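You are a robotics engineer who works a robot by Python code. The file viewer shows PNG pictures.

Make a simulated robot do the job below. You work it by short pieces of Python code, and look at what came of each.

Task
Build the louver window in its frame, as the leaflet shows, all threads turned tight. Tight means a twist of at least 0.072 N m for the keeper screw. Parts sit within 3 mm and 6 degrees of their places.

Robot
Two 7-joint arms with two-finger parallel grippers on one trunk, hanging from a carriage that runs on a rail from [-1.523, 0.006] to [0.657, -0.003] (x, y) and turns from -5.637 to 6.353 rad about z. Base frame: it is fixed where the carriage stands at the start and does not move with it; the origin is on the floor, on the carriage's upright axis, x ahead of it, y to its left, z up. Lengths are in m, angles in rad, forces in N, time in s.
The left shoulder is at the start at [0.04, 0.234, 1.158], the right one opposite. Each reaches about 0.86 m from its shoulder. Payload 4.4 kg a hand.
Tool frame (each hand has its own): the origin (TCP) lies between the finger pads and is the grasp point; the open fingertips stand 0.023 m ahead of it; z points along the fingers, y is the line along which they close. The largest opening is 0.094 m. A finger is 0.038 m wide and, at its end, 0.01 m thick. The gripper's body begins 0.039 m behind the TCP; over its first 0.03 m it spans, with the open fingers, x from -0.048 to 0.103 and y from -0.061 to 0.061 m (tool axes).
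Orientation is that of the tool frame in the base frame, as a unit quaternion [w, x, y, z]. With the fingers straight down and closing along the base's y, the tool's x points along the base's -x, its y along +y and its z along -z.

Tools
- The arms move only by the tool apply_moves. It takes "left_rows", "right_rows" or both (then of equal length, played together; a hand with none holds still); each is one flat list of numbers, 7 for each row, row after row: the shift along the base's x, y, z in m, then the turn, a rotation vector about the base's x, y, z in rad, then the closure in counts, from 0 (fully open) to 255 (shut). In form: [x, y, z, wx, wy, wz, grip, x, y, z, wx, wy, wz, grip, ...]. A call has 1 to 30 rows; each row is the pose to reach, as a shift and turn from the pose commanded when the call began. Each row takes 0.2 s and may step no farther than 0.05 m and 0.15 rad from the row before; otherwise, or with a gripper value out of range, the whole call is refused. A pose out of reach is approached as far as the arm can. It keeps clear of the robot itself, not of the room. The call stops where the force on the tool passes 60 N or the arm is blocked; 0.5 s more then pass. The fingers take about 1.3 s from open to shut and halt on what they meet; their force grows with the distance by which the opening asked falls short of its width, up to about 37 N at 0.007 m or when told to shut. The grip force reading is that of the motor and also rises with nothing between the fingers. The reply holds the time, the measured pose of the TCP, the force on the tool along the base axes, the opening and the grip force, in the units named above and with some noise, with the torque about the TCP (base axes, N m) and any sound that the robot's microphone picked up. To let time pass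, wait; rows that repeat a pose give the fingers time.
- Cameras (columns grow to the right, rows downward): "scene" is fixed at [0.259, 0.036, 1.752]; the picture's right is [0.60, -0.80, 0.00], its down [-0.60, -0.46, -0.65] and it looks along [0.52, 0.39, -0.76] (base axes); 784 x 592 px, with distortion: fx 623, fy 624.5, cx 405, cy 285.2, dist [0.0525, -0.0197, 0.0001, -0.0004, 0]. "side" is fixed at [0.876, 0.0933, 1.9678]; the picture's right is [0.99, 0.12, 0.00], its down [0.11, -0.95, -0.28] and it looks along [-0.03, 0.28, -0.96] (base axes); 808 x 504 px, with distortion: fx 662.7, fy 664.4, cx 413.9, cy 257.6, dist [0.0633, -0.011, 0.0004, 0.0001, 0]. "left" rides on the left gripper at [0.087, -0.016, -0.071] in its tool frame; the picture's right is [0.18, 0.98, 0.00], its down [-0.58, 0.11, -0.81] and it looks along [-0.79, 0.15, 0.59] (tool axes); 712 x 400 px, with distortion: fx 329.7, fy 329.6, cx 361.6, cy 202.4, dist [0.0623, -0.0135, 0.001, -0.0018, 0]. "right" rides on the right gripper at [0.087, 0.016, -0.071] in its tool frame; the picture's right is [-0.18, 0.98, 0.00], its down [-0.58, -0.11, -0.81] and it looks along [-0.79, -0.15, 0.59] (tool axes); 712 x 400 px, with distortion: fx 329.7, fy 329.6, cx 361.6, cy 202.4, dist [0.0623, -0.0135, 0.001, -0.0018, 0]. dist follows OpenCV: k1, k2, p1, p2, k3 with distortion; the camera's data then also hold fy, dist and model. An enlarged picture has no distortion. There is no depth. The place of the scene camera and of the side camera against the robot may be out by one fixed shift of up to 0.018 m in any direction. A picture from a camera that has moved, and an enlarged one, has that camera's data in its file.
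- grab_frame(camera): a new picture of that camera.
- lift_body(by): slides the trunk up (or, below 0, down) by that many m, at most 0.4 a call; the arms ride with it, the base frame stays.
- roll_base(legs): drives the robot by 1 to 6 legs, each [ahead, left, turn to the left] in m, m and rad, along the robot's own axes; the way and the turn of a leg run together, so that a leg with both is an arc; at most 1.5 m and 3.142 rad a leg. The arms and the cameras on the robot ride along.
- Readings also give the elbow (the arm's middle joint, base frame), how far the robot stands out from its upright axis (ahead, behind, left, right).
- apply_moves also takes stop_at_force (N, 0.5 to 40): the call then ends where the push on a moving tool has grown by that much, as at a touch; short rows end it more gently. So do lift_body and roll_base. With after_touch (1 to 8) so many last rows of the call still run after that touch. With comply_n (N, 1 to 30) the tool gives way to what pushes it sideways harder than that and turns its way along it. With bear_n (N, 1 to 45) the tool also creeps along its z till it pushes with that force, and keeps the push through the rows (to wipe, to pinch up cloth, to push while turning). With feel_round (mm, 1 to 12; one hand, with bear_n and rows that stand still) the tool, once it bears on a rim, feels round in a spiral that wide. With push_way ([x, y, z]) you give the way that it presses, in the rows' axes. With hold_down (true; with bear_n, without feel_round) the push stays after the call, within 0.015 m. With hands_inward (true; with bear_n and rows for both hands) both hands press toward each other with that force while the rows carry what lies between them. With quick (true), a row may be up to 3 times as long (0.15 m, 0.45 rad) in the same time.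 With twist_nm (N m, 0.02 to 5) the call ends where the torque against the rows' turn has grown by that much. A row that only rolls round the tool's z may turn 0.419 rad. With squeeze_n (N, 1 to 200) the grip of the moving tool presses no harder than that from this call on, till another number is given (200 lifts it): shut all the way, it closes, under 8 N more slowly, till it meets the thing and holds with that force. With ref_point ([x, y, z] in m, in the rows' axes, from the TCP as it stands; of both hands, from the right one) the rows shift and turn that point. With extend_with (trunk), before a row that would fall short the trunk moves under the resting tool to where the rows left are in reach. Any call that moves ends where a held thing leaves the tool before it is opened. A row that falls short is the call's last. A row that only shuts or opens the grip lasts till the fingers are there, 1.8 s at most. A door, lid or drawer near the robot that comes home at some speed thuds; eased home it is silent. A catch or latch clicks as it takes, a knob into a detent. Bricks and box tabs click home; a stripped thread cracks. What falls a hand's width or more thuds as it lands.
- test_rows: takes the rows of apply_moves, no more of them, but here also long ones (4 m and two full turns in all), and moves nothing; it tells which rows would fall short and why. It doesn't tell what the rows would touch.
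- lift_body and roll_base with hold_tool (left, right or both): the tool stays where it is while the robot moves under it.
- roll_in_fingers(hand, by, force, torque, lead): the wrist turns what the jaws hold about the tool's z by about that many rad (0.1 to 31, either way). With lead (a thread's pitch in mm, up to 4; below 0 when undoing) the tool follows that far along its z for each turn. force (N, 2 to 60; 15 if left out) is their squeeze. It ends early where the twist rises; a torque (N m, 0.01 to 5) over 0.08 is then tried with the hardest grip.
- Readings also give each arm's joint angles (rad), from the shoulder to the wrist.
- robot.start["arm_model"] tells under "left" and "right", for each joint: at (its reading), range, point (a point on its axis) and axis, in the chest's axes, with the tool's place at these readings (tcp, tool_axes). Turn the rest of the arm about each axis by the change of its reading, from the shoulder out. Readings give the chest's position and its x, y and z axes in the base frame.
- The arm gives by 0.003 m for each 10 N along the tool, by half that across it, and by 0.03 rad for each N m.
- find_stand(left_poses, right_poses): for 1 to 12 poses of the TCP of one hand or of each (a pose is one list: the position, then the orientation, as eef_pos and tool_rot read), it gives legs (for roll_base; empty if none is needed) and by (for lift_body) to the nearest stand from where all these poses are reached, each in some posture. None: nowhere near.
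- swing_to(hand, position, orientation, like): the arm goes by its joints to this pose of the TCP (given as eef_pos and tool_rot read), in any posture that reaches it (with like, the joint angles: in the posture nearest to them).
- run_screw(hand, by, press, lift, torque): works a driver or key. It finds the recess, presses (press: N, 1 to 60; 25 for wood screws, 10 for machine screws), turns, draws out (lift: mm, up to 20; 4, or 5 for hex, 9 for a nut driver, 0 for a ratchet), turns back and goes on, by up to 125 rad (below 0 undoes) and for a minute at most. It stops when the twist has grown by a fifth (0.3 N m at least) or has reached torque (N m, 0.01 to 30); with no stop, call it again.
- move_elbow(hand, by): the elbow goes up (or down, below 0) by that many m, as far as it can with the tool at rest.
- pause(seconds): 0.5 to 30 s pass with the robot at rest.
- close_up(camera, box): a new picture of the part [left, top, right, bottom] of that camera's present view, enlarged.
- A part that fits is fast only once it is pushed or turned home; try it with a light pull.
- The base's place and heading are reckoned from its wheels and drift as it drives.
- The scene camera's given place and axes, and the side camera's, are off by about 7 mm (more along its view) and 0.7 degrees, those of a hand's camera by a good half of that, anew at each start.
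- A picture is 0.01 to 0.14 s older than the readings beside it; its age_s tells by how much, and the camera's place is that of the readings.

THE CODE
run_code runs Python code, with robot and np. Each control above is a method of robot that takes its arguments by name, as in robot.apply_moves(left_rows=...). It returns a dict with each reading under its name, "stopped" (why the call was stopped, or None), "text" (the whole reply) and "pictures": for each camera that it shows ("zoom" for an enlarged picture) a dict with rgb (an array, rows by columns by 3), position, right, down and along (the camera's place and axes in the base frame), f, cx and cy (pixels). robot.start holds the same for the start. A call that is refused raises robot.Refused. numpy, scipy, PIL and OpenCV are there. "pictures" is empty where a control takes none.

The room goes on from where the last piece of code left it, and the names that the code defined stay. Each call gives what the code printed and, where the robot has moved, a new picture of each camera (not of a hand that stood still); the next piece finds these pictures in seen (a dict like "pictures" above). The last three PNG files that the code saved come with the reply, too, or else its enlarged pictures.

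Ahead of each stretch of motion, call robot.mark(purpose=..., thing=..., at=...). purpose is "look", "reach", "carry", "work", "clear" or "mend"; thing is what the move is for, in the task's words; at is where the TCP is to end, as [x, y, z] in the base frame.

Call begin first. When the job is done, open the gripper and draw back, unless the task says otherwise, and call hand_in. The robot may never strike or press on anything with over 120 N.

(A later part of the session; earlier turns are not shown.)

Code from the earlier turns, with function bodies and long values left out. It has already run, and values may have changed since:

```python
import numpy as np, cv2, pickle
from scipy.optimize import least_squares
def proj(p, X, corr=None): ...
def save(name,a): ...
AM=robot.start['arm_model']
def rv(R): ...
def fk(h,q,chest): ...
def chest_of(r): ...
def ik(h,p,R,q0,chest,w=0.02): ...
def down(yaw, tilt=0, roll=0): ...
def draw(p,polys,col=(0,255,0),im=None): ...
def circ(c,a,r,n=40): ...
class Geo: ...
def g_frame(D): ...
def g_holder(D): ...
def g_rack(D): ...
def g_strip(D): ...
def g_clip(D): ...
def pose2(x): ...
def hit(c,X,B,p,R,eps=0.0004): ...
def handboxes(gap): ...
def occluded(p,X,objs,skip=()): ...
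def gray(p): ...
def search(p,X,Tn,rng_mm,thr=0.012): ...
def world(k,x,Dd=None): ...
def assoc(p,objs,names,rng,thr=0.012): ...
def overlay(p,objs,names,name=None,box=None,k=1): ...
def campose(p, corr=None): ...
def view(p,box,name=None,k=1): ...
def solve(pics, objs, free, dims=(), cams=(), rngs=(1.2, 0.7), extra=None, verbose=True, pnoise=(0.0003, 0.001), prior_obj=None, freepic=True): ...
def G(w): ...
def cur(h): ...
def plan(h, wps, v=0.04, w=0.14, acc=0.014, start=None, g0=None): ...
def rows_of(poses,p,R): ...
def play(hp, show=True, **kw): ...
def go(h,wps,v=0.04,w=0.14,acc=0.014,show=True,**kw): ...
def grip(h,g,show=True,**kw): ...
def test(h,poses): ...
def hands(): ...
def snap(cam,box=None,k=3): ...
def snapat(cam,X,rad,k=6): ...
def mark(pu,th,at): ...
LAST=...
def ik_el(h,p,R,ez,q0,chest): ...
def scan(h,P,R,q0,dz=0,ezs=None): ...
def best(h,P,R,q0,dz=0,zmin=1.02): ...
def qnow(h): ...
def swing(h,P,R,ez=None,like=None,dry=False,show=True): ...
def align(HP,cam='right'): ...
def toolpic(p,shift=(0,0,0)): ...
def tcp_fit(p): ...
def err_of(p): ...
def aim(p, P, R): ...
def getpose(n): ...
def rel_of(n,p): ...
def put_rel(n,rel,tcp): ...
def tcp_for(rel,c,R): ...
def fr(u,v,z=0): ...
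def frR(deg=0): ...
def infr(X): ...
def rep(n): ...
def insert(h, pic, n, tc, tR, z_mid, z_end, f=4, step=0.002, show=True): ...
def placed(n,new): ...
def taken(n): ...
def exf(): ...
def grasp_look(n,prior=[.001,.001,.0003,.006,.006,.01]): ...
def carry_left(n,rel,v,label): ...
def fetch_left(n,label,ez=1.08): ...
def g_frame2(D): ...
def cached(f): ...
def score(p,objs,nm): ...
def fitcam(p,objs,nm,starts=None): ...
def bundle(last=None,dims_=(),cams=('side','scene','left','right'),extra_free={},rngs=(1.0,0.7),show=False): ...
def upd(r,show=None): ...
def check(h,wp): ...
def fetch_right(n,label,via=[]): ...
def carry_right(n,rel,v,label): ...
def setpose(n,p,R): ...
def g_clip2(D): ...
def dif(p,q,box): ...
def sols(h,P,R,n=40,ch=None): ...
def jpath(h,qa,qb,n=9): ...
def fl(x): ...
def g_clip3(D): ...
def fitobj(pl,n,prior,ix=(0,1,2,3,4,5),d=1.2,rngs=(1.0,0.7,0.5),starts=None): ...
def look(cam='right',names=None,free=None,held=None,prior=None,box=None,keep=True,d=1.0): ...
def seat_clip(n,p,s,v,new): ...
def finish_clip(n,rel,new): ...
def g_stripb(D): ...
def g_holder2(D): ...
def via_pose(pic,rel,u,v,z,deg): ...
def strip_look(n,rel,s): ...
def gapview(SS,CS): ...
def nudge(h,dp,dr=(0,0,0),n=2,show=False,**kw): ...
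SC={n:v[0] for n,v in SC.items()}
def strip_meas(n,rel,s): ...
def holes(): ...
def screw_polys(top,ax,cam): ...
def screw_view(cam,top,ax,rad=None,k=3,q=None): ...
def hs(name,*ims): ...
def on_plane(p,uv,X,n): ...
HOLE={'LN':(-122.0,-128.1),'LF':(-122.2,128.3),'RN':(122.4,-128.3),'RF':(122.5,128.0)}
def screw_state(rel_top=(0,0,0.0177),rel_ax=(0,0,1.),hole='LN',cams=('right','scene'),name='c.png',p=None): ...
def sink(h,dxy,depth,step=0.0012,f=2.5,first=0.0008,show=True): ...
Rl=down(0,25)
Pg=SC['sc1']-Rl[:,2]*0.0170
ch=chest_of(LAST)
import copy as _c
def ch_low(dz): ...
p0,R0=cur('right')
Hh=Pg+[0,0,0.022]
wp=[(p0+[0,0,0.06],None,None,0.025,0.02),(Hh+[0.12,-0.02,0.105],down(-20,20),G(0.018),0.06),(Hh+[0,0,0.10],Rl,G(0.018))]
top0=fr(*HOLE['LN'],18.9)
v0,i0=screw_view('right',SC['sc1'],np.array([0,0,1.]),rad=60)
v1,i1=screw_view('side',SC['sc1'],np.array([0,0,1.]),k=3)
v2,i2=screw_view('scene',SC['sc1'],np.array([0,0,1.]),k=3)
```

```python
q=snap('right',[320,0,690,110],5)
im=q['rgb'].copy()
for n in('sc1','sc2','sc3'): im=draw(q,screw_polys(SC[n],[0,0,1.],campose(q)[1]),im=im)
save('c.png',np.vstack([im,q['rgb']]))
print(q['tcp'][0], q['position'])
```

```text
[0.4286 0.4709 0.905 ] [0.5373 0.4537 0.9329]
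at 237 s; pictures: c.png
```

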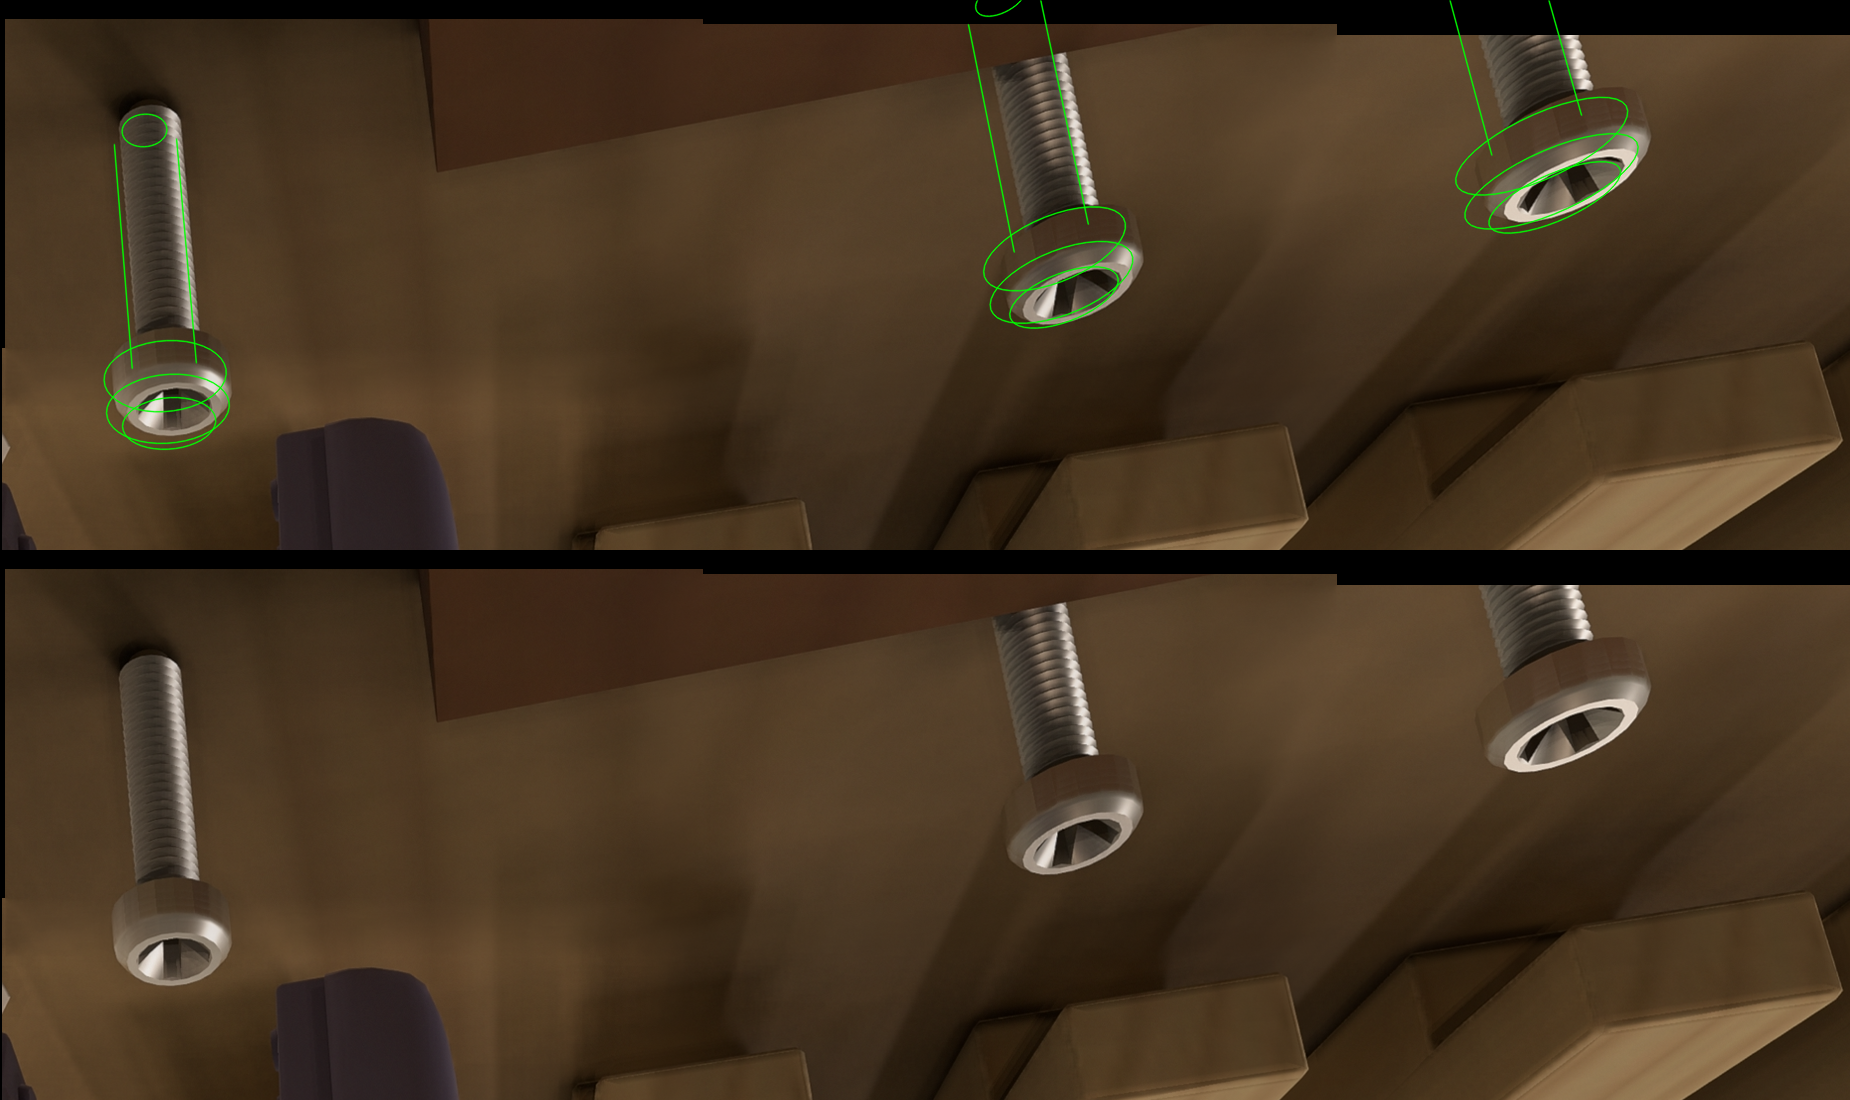

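```python
obs={'sc1':(171,409),'sc2':(1077,293),'sc3':(1571,185)}
s=least_squares(lambda d:np.r_[np.concatenate([proj(q,SC[n]+d)-obs[n] for n in obs])/4,d/0.002],np.zeros(3)); print(s.x*1e3,s.fun.round(1))
dS=s.x
Rcur=cur('right')[1]
Pt=SC['sc1']+dS-Rcur[:,2]*0.0165
print(Pt,cur('right')[0])
p0,_=cur('right')
go('right',[(Pt,None,None)],v=0.007)
def in_hand(name='c.png',tops=(),box=(300,55,410,175),k=6):
    q=snap('right',box,k); a,Q=q['tcp']; im=q['rgb'].copy()
    for (rt,ax) in tops: im=draw(q,screw_polys(a+Q@np.array(rt),ax,campose(q)[1]),im=im)
    hs(name,im,q['rgb']); return q
q=in_hand(tops=[((0,0,0.0165),[0,0,1.])])
```

```text
[ 1.1186 -0.519  -0.0169] [ 0.3  1.4 -0.4 -1.5  0.1  0.1  0.6 -0.3 -0. ]
[0.4299 0.47   0.8809] [0.4286 0.4709 0.905 ]
R t 238.2 p [0.4295 0.4683 0.881 ] yaw -0.27 z [-0.425 -0.001 -0.905] F [0.1, 0.4, 0.5] M [0.02, -0.01, -0.05] gap 0.0169 gf 0.0 q [ 0.89 -0.2  -1.27  1.11  0.96 -1.21 -0.43] el [0.79 0.32 1.03]
at 238 s; pictures: scene, right, side, c.png
```

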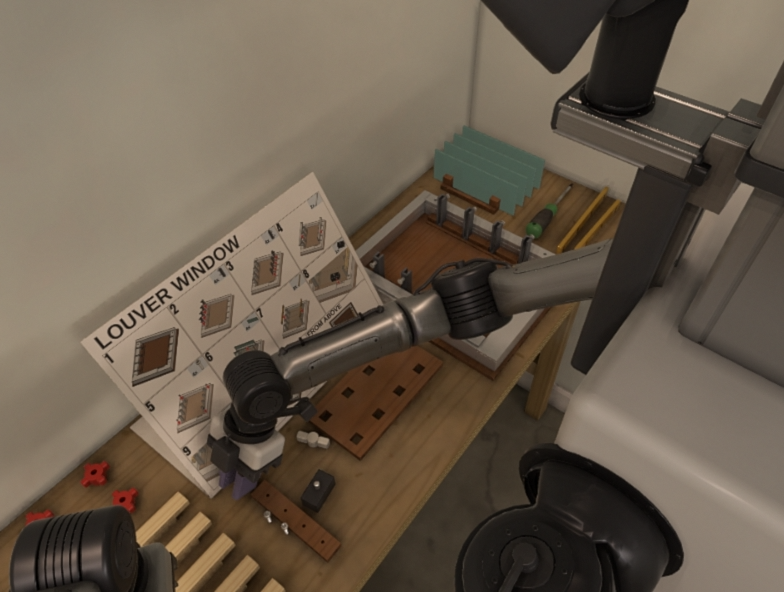

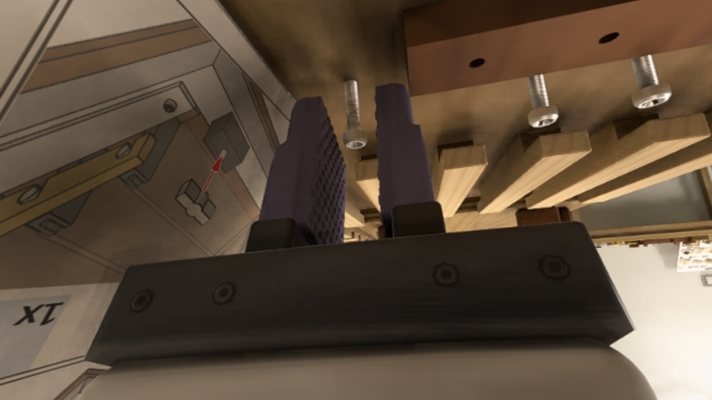

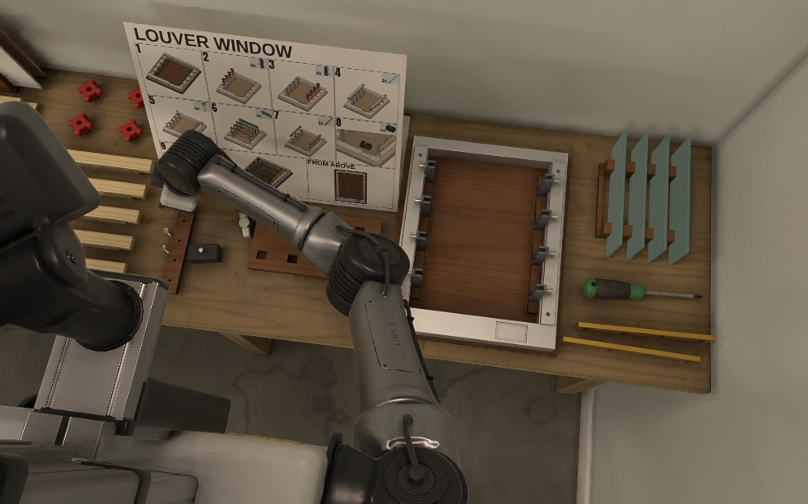

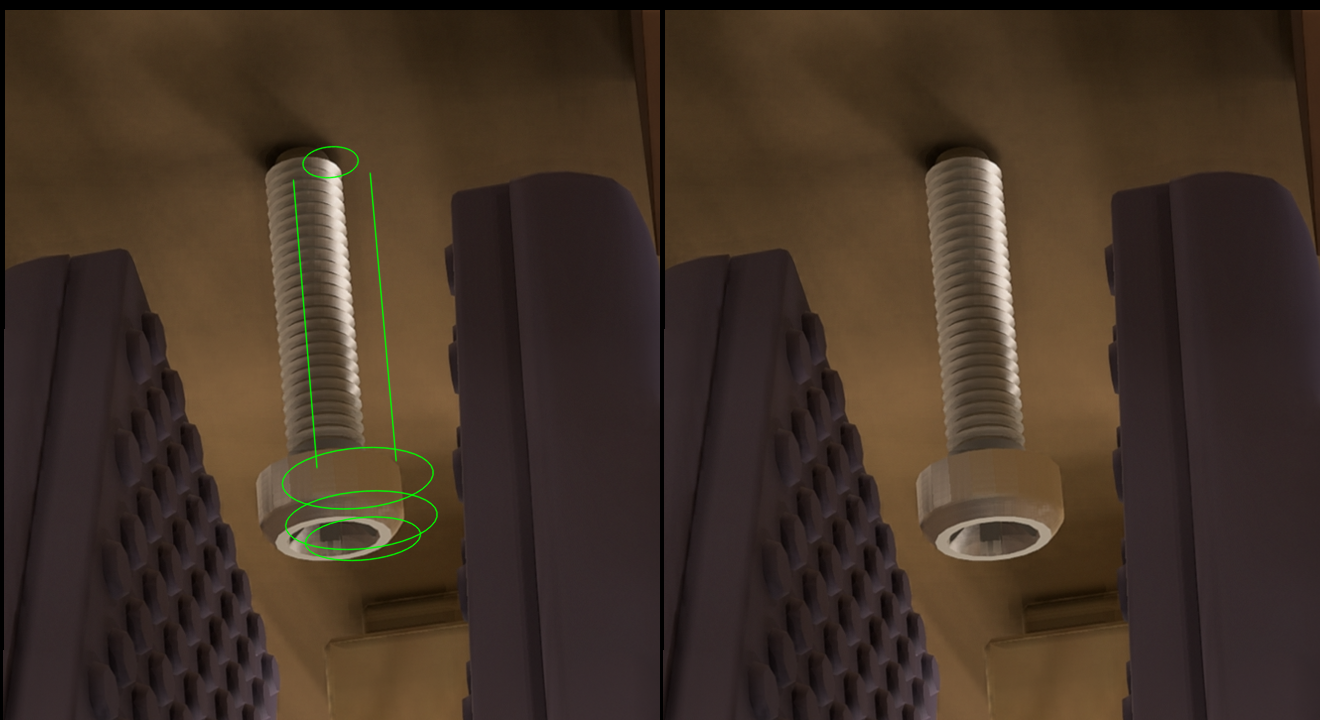

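```python
nudge('right',[0,0.0017,0],n=1,show=True)
q=in_hand(tops=[((0,0,0.0165),[0,0,1.])])
```

```text
R t 238.8 p [0.4298 0.4703 0.8812] yaw -0.27 z [-0.425 -0.001 -0.905] F [-0.3, 0.3, -0.3] M [0.03, -0.02, -0.02] gap 0.0169 gf 0.1 q [ 0.89 -0.2  -1.27  1.1   0.96 -1.2  -0.43] el [0.79 0.32 1.04]
at 239 s; pictures: scene, side, c.png
```

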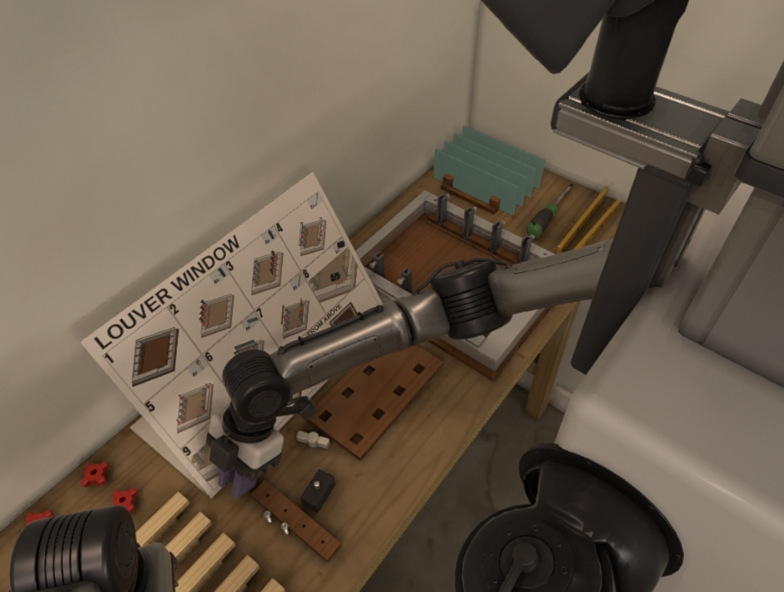

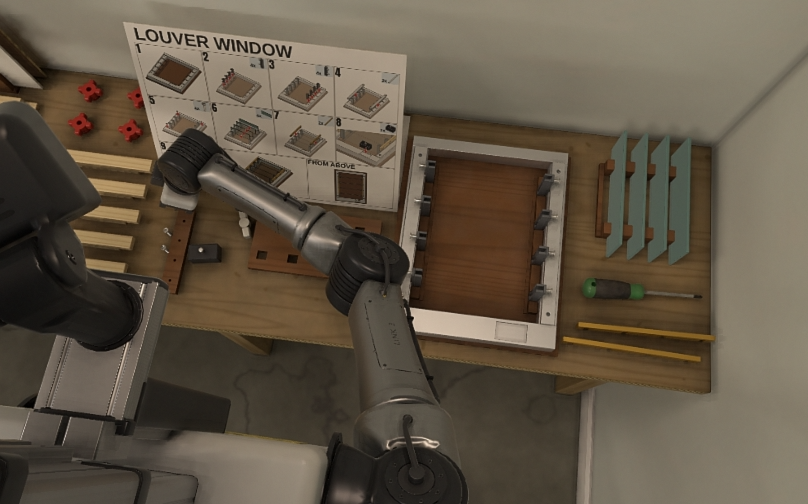

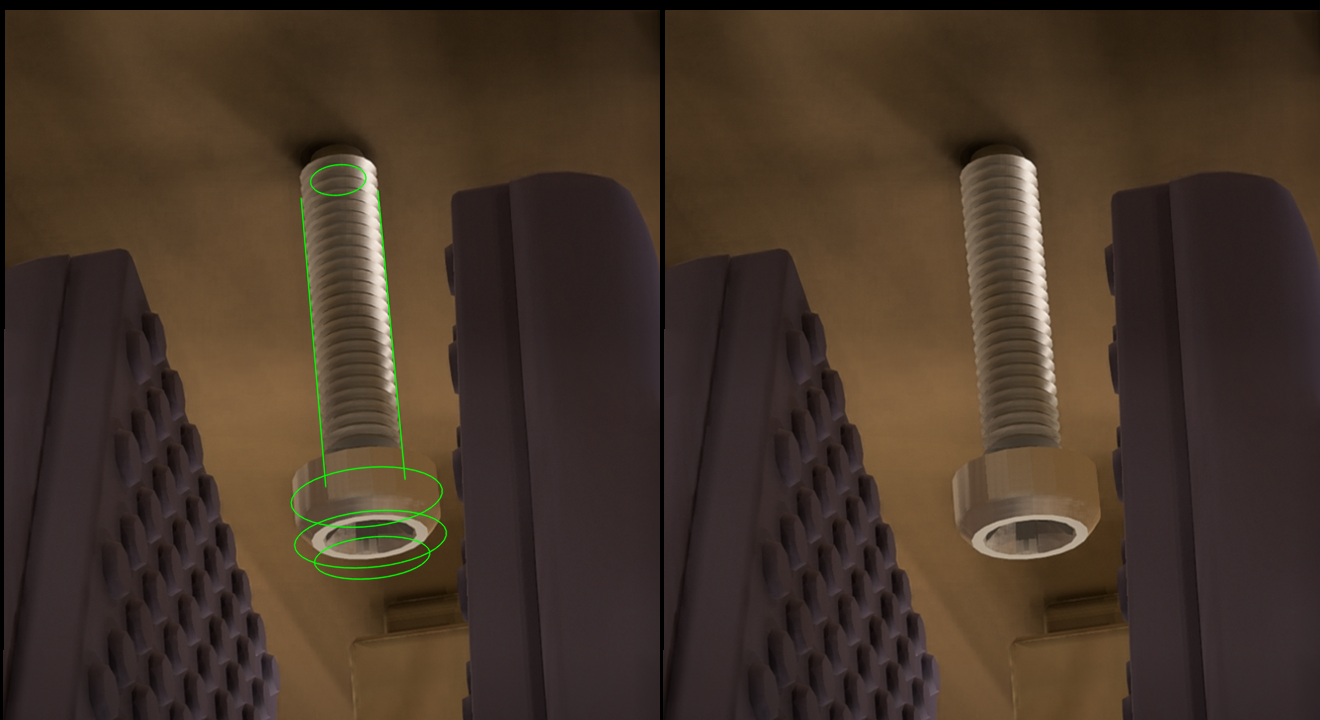

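```python
def in_hand(name='c.png',tops=(),box=(300,55,410,175),k=6):
    q=snap('right',box,k); a,Q=tcp_fit(q); im=q['rgb'].copy()
    for (rt,ax) in tops: im=draw(q,screw_polys(a+Q@np.array(rt),ax,campose(q)[1]),im=im)
    hs(name,im,q['rgb']); return q
def head_rel(q,uv,x=0.0):
    a,Q=tcp_fit(q); return (on_plane(q,uv,a+Q[:,0]*x,Q[:,0])-a)@Q
rt=head_rel(q,(370,537)); print(rt*1e3)
assert abs(rt[1])<0.0009
grip('right',255,squeeze_n=20)
q=in_hand(tops=[((0,0,rt[2]),[0,0,1.])])
```

```text
[-0.      1.2319 15.7483]
Traceback (most recent call last):
  File "code98", line 8, in <module>
    assert abs(rt[1])<0.0009
           ^^^^^^^^^^^^^^^^^
AssertionError
at 239 s; pictures: none, as the robot has not moved
```

```python
grip('right',255,squeeze_n=20)
q=in_hand(tops=[((0,0,rt[2]),[0,0,1.])])
```

```text
R t 239.7 p [0.4295 0.4704 0.8814] yaw -0.27 z [-0.425 -0.001 -0.905] F [0.1, -0.4, 0.6] M [-0.02, -0.01, 0.0] gap 0.008 gf 25.7 q [ 0.89 -0.2  -1.27  1.1   0.96 -1.2  -0.43] el [0.79 0.32 1.04]
  stopped: None {'right_mean force': [-0.18, -0.11, -0.05]}
at 240 s; pictures: scene, right, side, c.png
```

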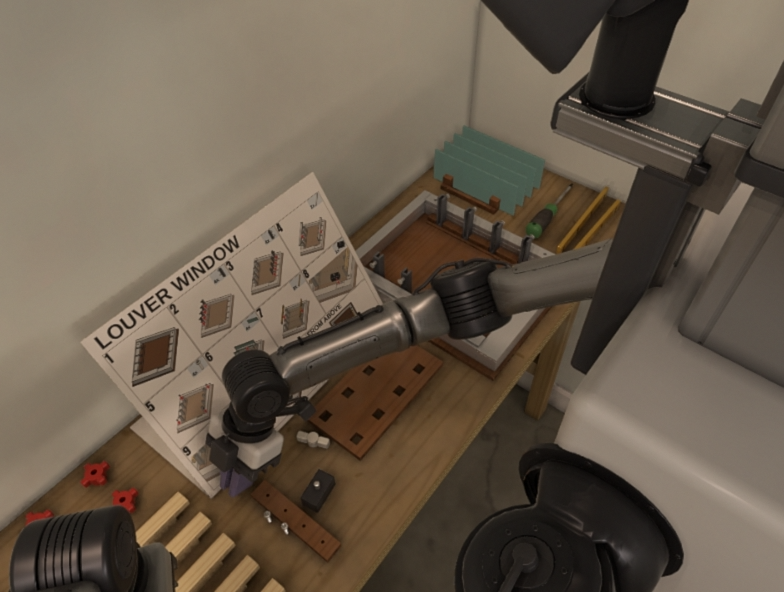

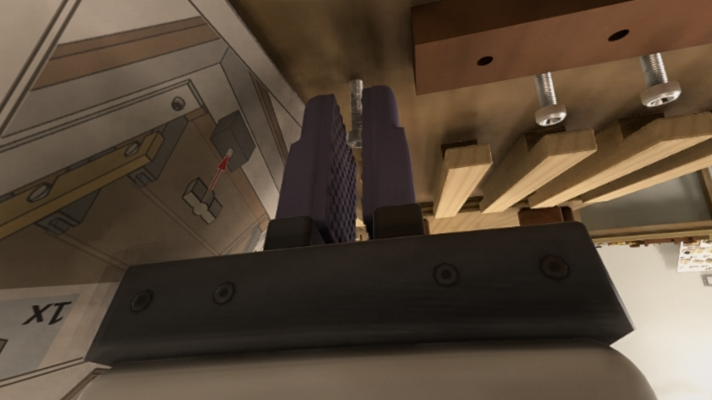

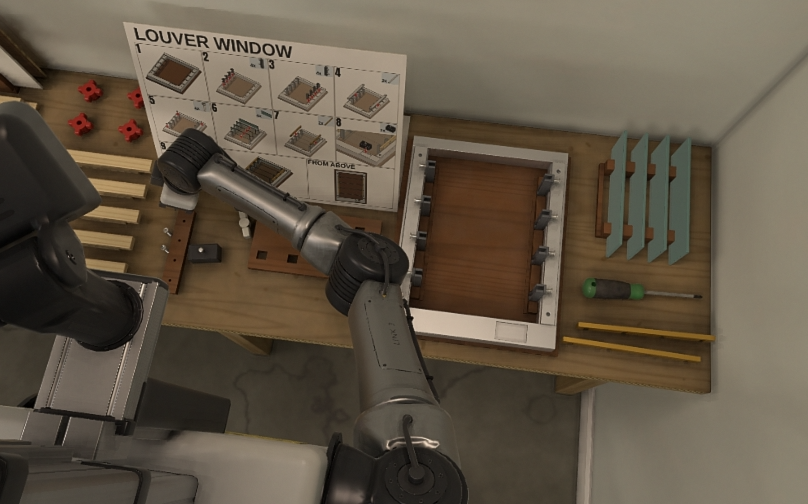

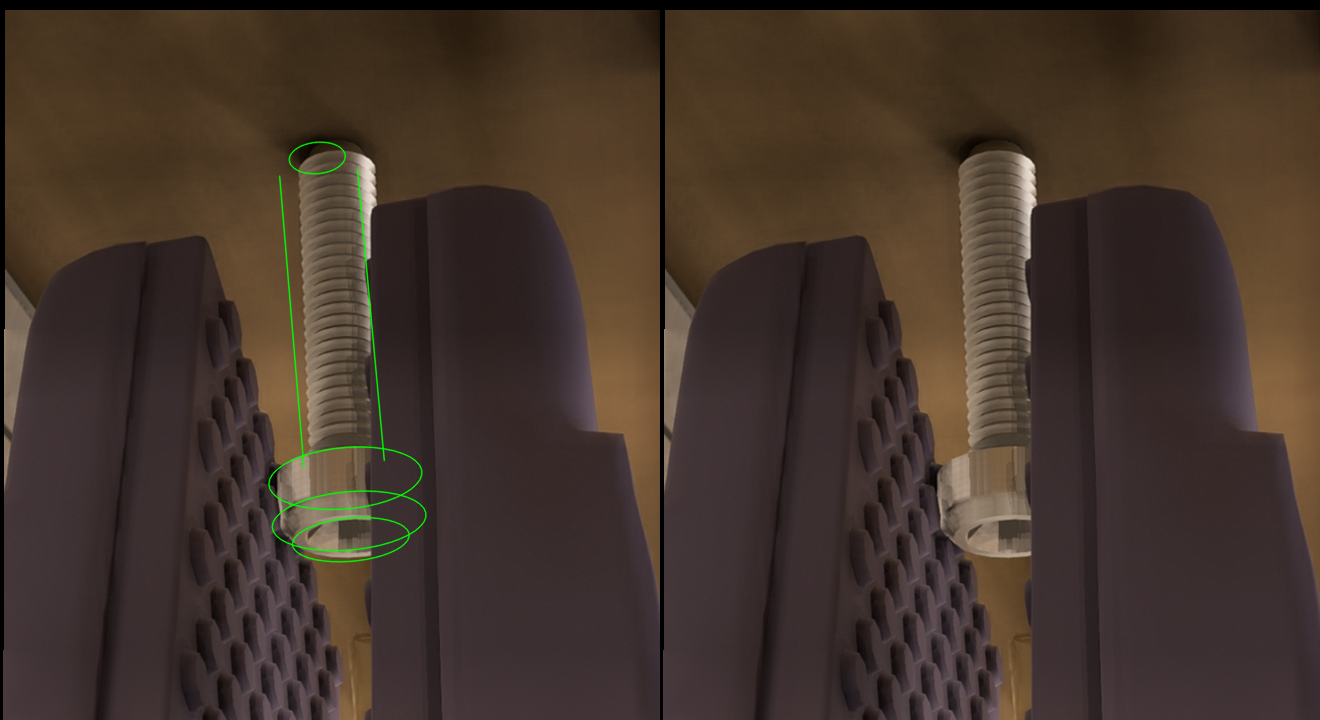

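```python
p0,R0=cur('right')
relS=np.array([0,0,0.0158]); axS=R0.T@np.array([0,0,-1.])
Ph=fr(*HOLE['LF'],3.9+8+26)-Rl@relS
wp=[(p0+[0.003,0,0.07],None,None,0.035,0.02),((0.60,0.44,0.995),Rl,None,0.06),((0.885,0.47,0.995),Rl,None,0.06),(Ph+[0.018,0,0.055],Rl,None,0.03),(Ph+[0.001,0,0],Rl,None,0,0.012)]
check('right',wp)
mark('carry','keeper screw',Ph)
go('right',wp)
p=look('right')
a,Q=tcp_fit(p); print('top',infr(a+Q@relS),'tip',infr(a+Q@(relS+axS*0.026)))
q=in_hand(tops=[(relS,-Q@axS)],box=(300,45,410,175))
```

```text
R t 245.0 p [0.8451 0.5902 0.934 ] yaw 0.30 z [-0.425  0.003 -0.905] F [0.0, 0.9, 0.6] M [-0.02, 0.0, 0.0] gap 0.0079 gf 25.4 q [ 0.93  0.56 -0.98  1.36  1.37 -1.4  -1.  ] el [1.07 0.3  1.07]
score 134 42 [] tcp err mm [-0.3  0.9 -2.4] [ 0.7 -1.2 -0.5]
top [-121.2032  129.2849   36.2921] tip [-121.1723  129.4997   10.293 ]
at 245 s; pictures: scene, right, side, c.png
```

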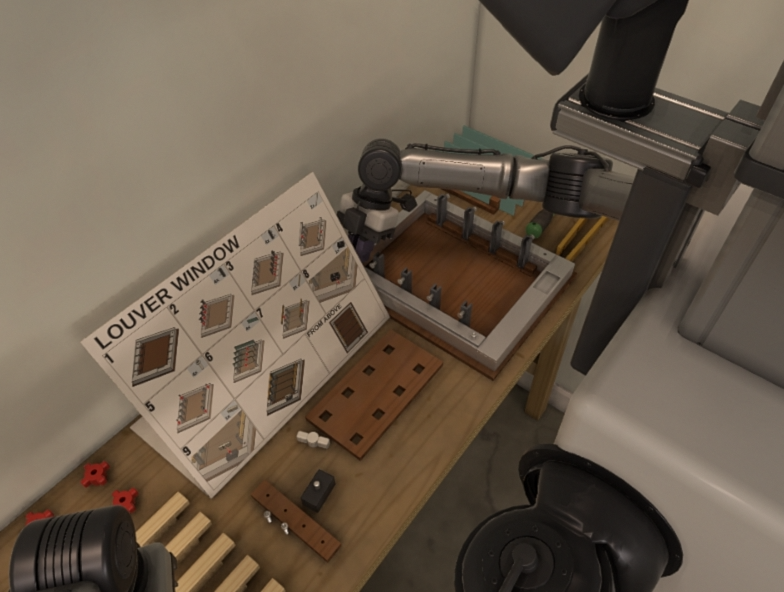

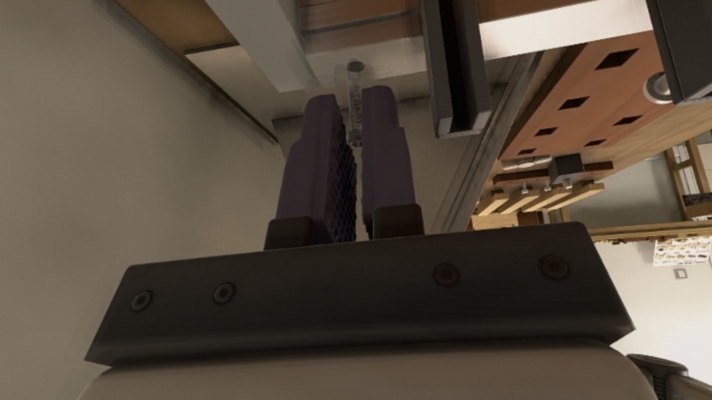

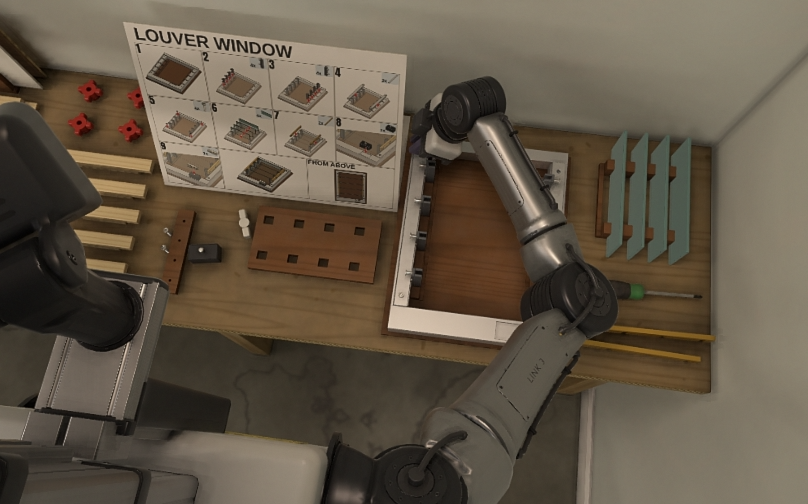

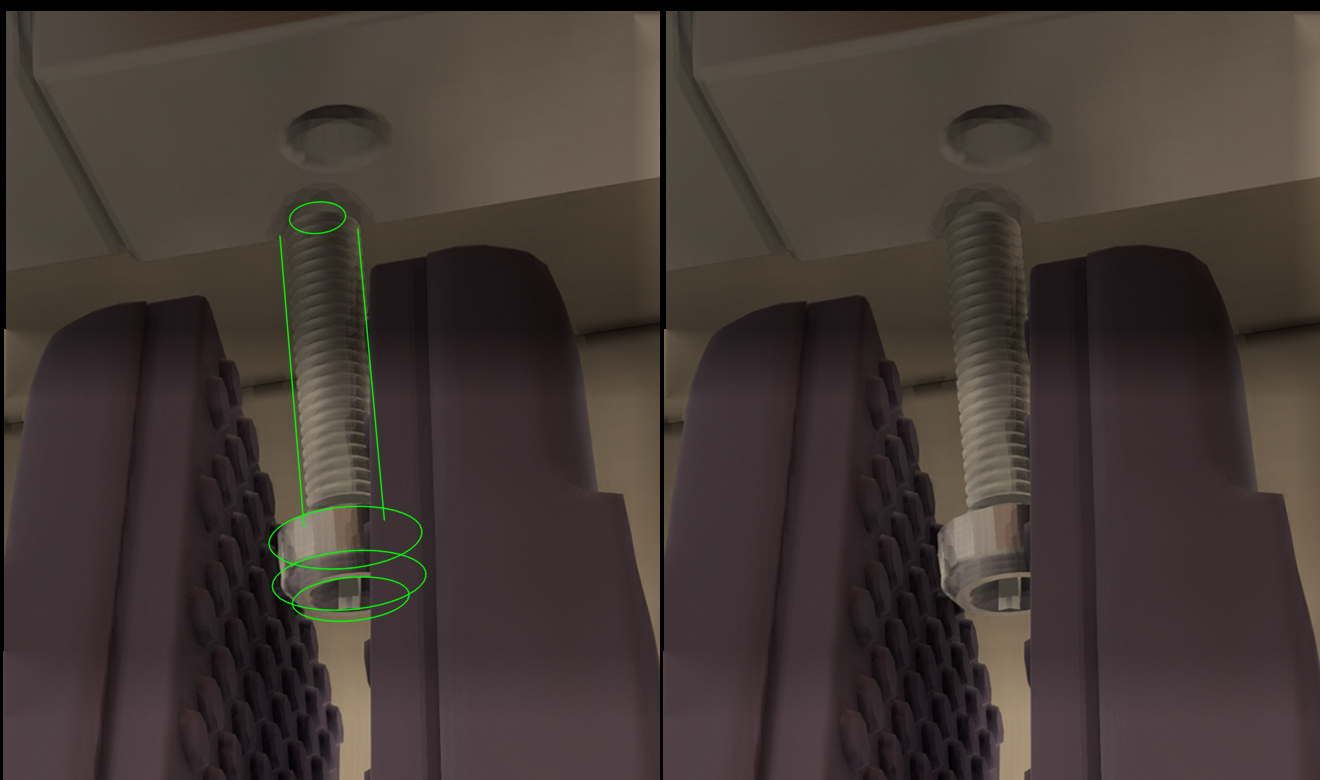

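```python
top=a+Q@relS; hp=fr(*HOLE['LF'],3.9); ims=[]
for c in('side','scene'):
    v,i=screw_view(c,top,-Q@axS,k=3,rad=22); ims.append(draw(v,[circ(hp,[0,0,1],0.0032)],(255,0,0),i))
hs('c.png',*ims)
v=view(p,[900,135,1230,525],None,2); im=draw(v,screw_polys(top,-Q@axS,campose(v)[1])); im=draw(v,[circ(hp,[0,0,1],0.0032)],(255,0,0),im); hs('b.png',im,v['rgb'])
```

```text
at 245 s; pictures: c.png, b.png
```

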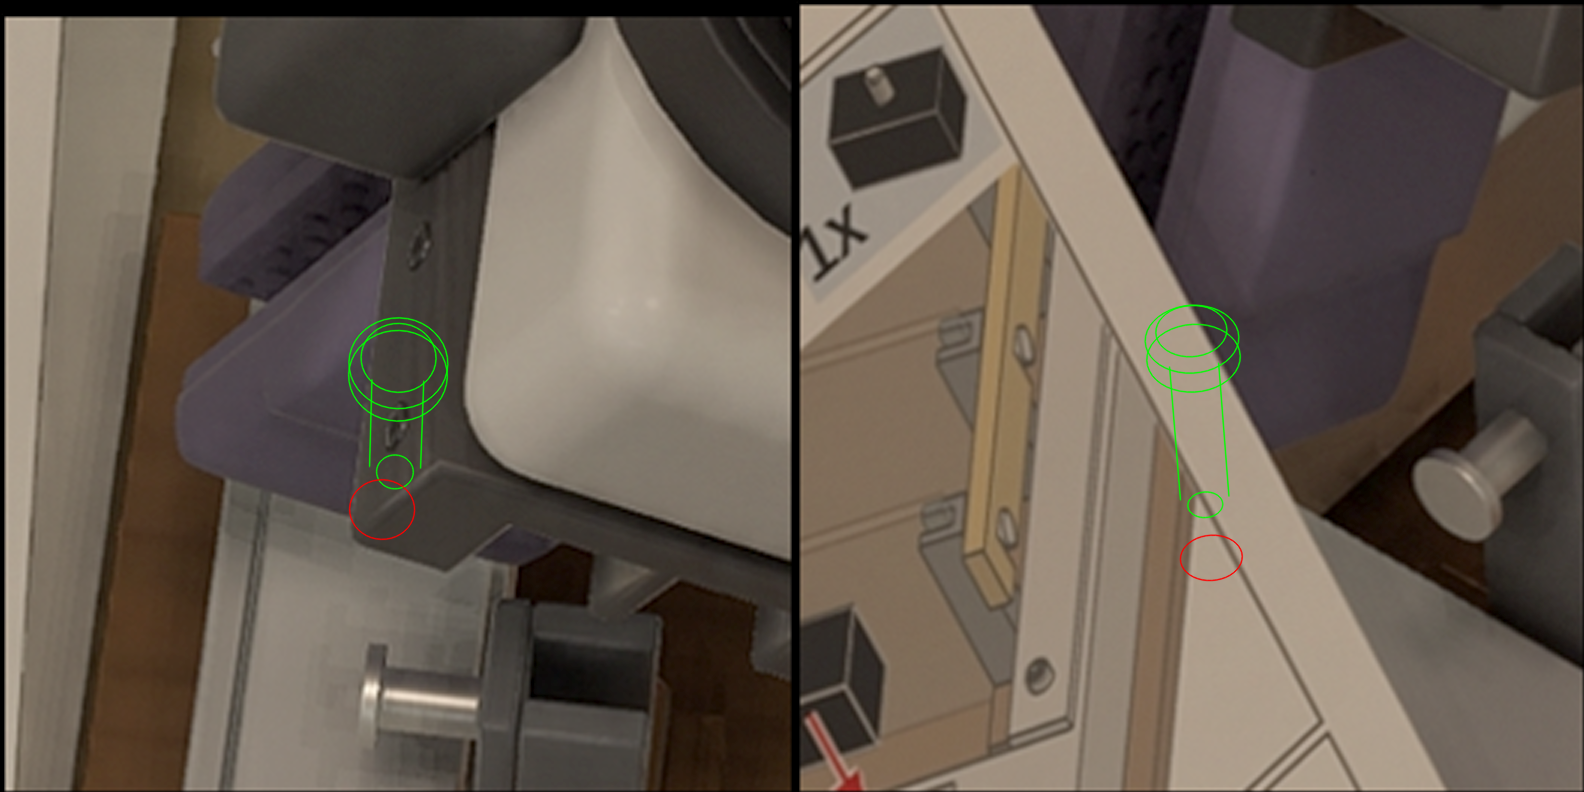

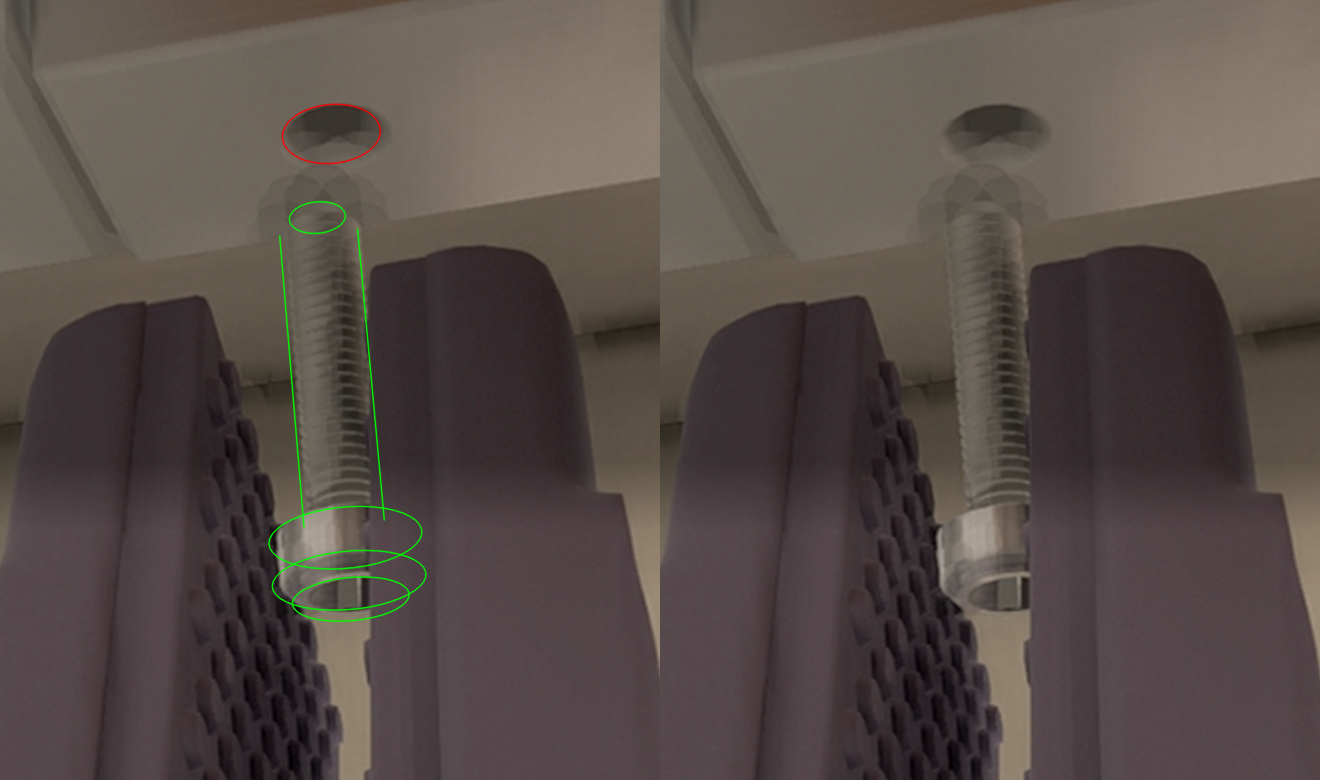

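```python
sink('right',[-0.0009,-0.0010],0.0160,step=0.0015,f=2.5)
p=look('right')
a,Q=tcp_fit(p); top=a+Q@relS; print('top',infr(top),'tip',infr(a+Q@(relS+axS*0.026)))
v=view(p,[900,135,1230,525],None,2); im=draw(v,screw_polys(top,-Q@axS,campose(v)[1])); im=draw(v,[circ(hp,[0,0,1],0.0032)],(255,0,0),im); hs('b.png',im,v['rgb'])
```

```text
R t 247.8 p [0.8426 0.5904 0.9163] yaw 0.33 z [-0.424  0.005 -0.906] F [-0.1, -0.1, -0.5] M [-0.01, 0.02, 0.03] gap 0.0079 gf 25.7 q [ 0.91  0.55 -0.98  1.33  1.36 -1.37 -1.02] el [1.06 0.31 1.06]
score 127 86 [] tcp err mm [ 1.2  0.1 -0.8] [-1.7  0.  -0.6]
top [-122.1727  128.7421   20.2065] tip [-122.1246  128.9472   -5.7926]
at 248 s; pictures: scene, right, side, b.png
```

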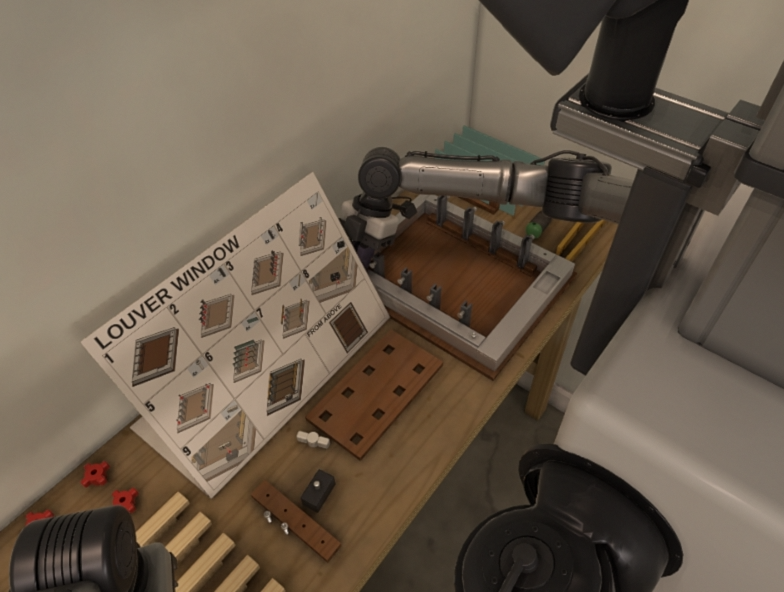

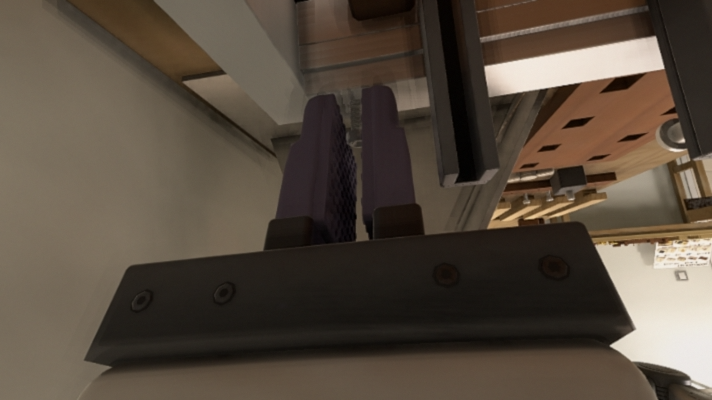

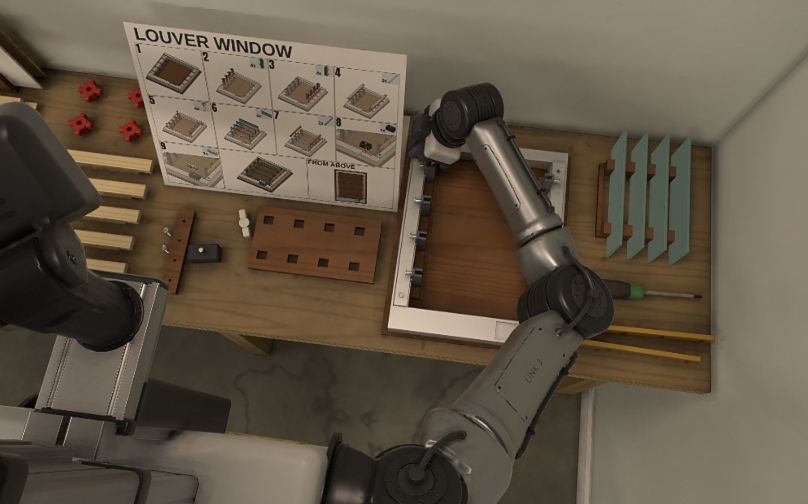

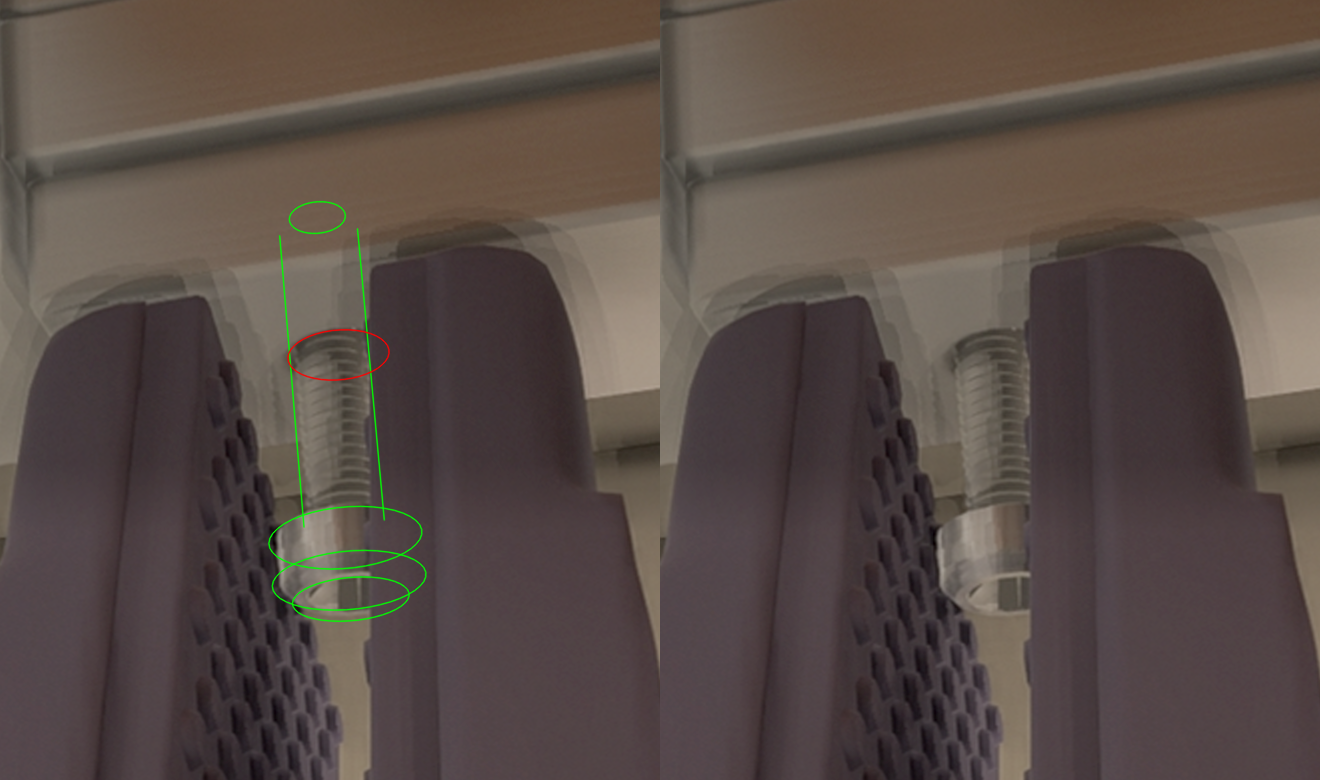

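```python
p0,R0=cur('right')
Rm=down(0,12)
Pg=SC['sc2']+dS-Rm[:,2]*0.0165; Hh=Pg+[0,0,0.02]
wp=[(p0+[0.018,0,0.065],None,None,0.03,0.02),((0.875,0.46,1.0),down(0,22),G(0.018),0.06),(Hh+[0.05,0,0.085],Rm,G(0.018),0.06),(Hh,Rm,G(0.018),0,0.025)]
check('right',wp+[(Pg,Rm)])
mark('clear','keeper screw',wp[0][0])
grip('right',G(0.0145),show=False)
mark('reach','keeper screw',Pg)
go('right',wp)
q=snap('right',[300,0,600,130],5)
im=q['rgb'].copy()
for n in('sc2','sc3'): im=draw(q,screw_polys(SC[n],[0,0,1.],campose(q)[1]),im=im)
save('c.png',np.vstack([im,q['rgb']]))
v1,i1=screw_view('side',fr(*HOLE['LF'],11.5),np.array([0,0,1.]),k=3); save('b.png',np.hstack([i1,v1['rgb']]))
```

```text
R t 253.4 p [0.4221 0.4036 0.9005] yaw 0.00 z [-0.211 -0.    -0.978] F [0.5, -0.8, 0.0] M [0.01, 0.02, -0.01] gap 0.0182 gf 0.1 q [ 0.92 -0.24 -1.38  1.27  0.9  -1.47 -0.18] el [0.78 0.32 1.04]
at 253 s; pictures: scene, right, side, c.png, b.png
```

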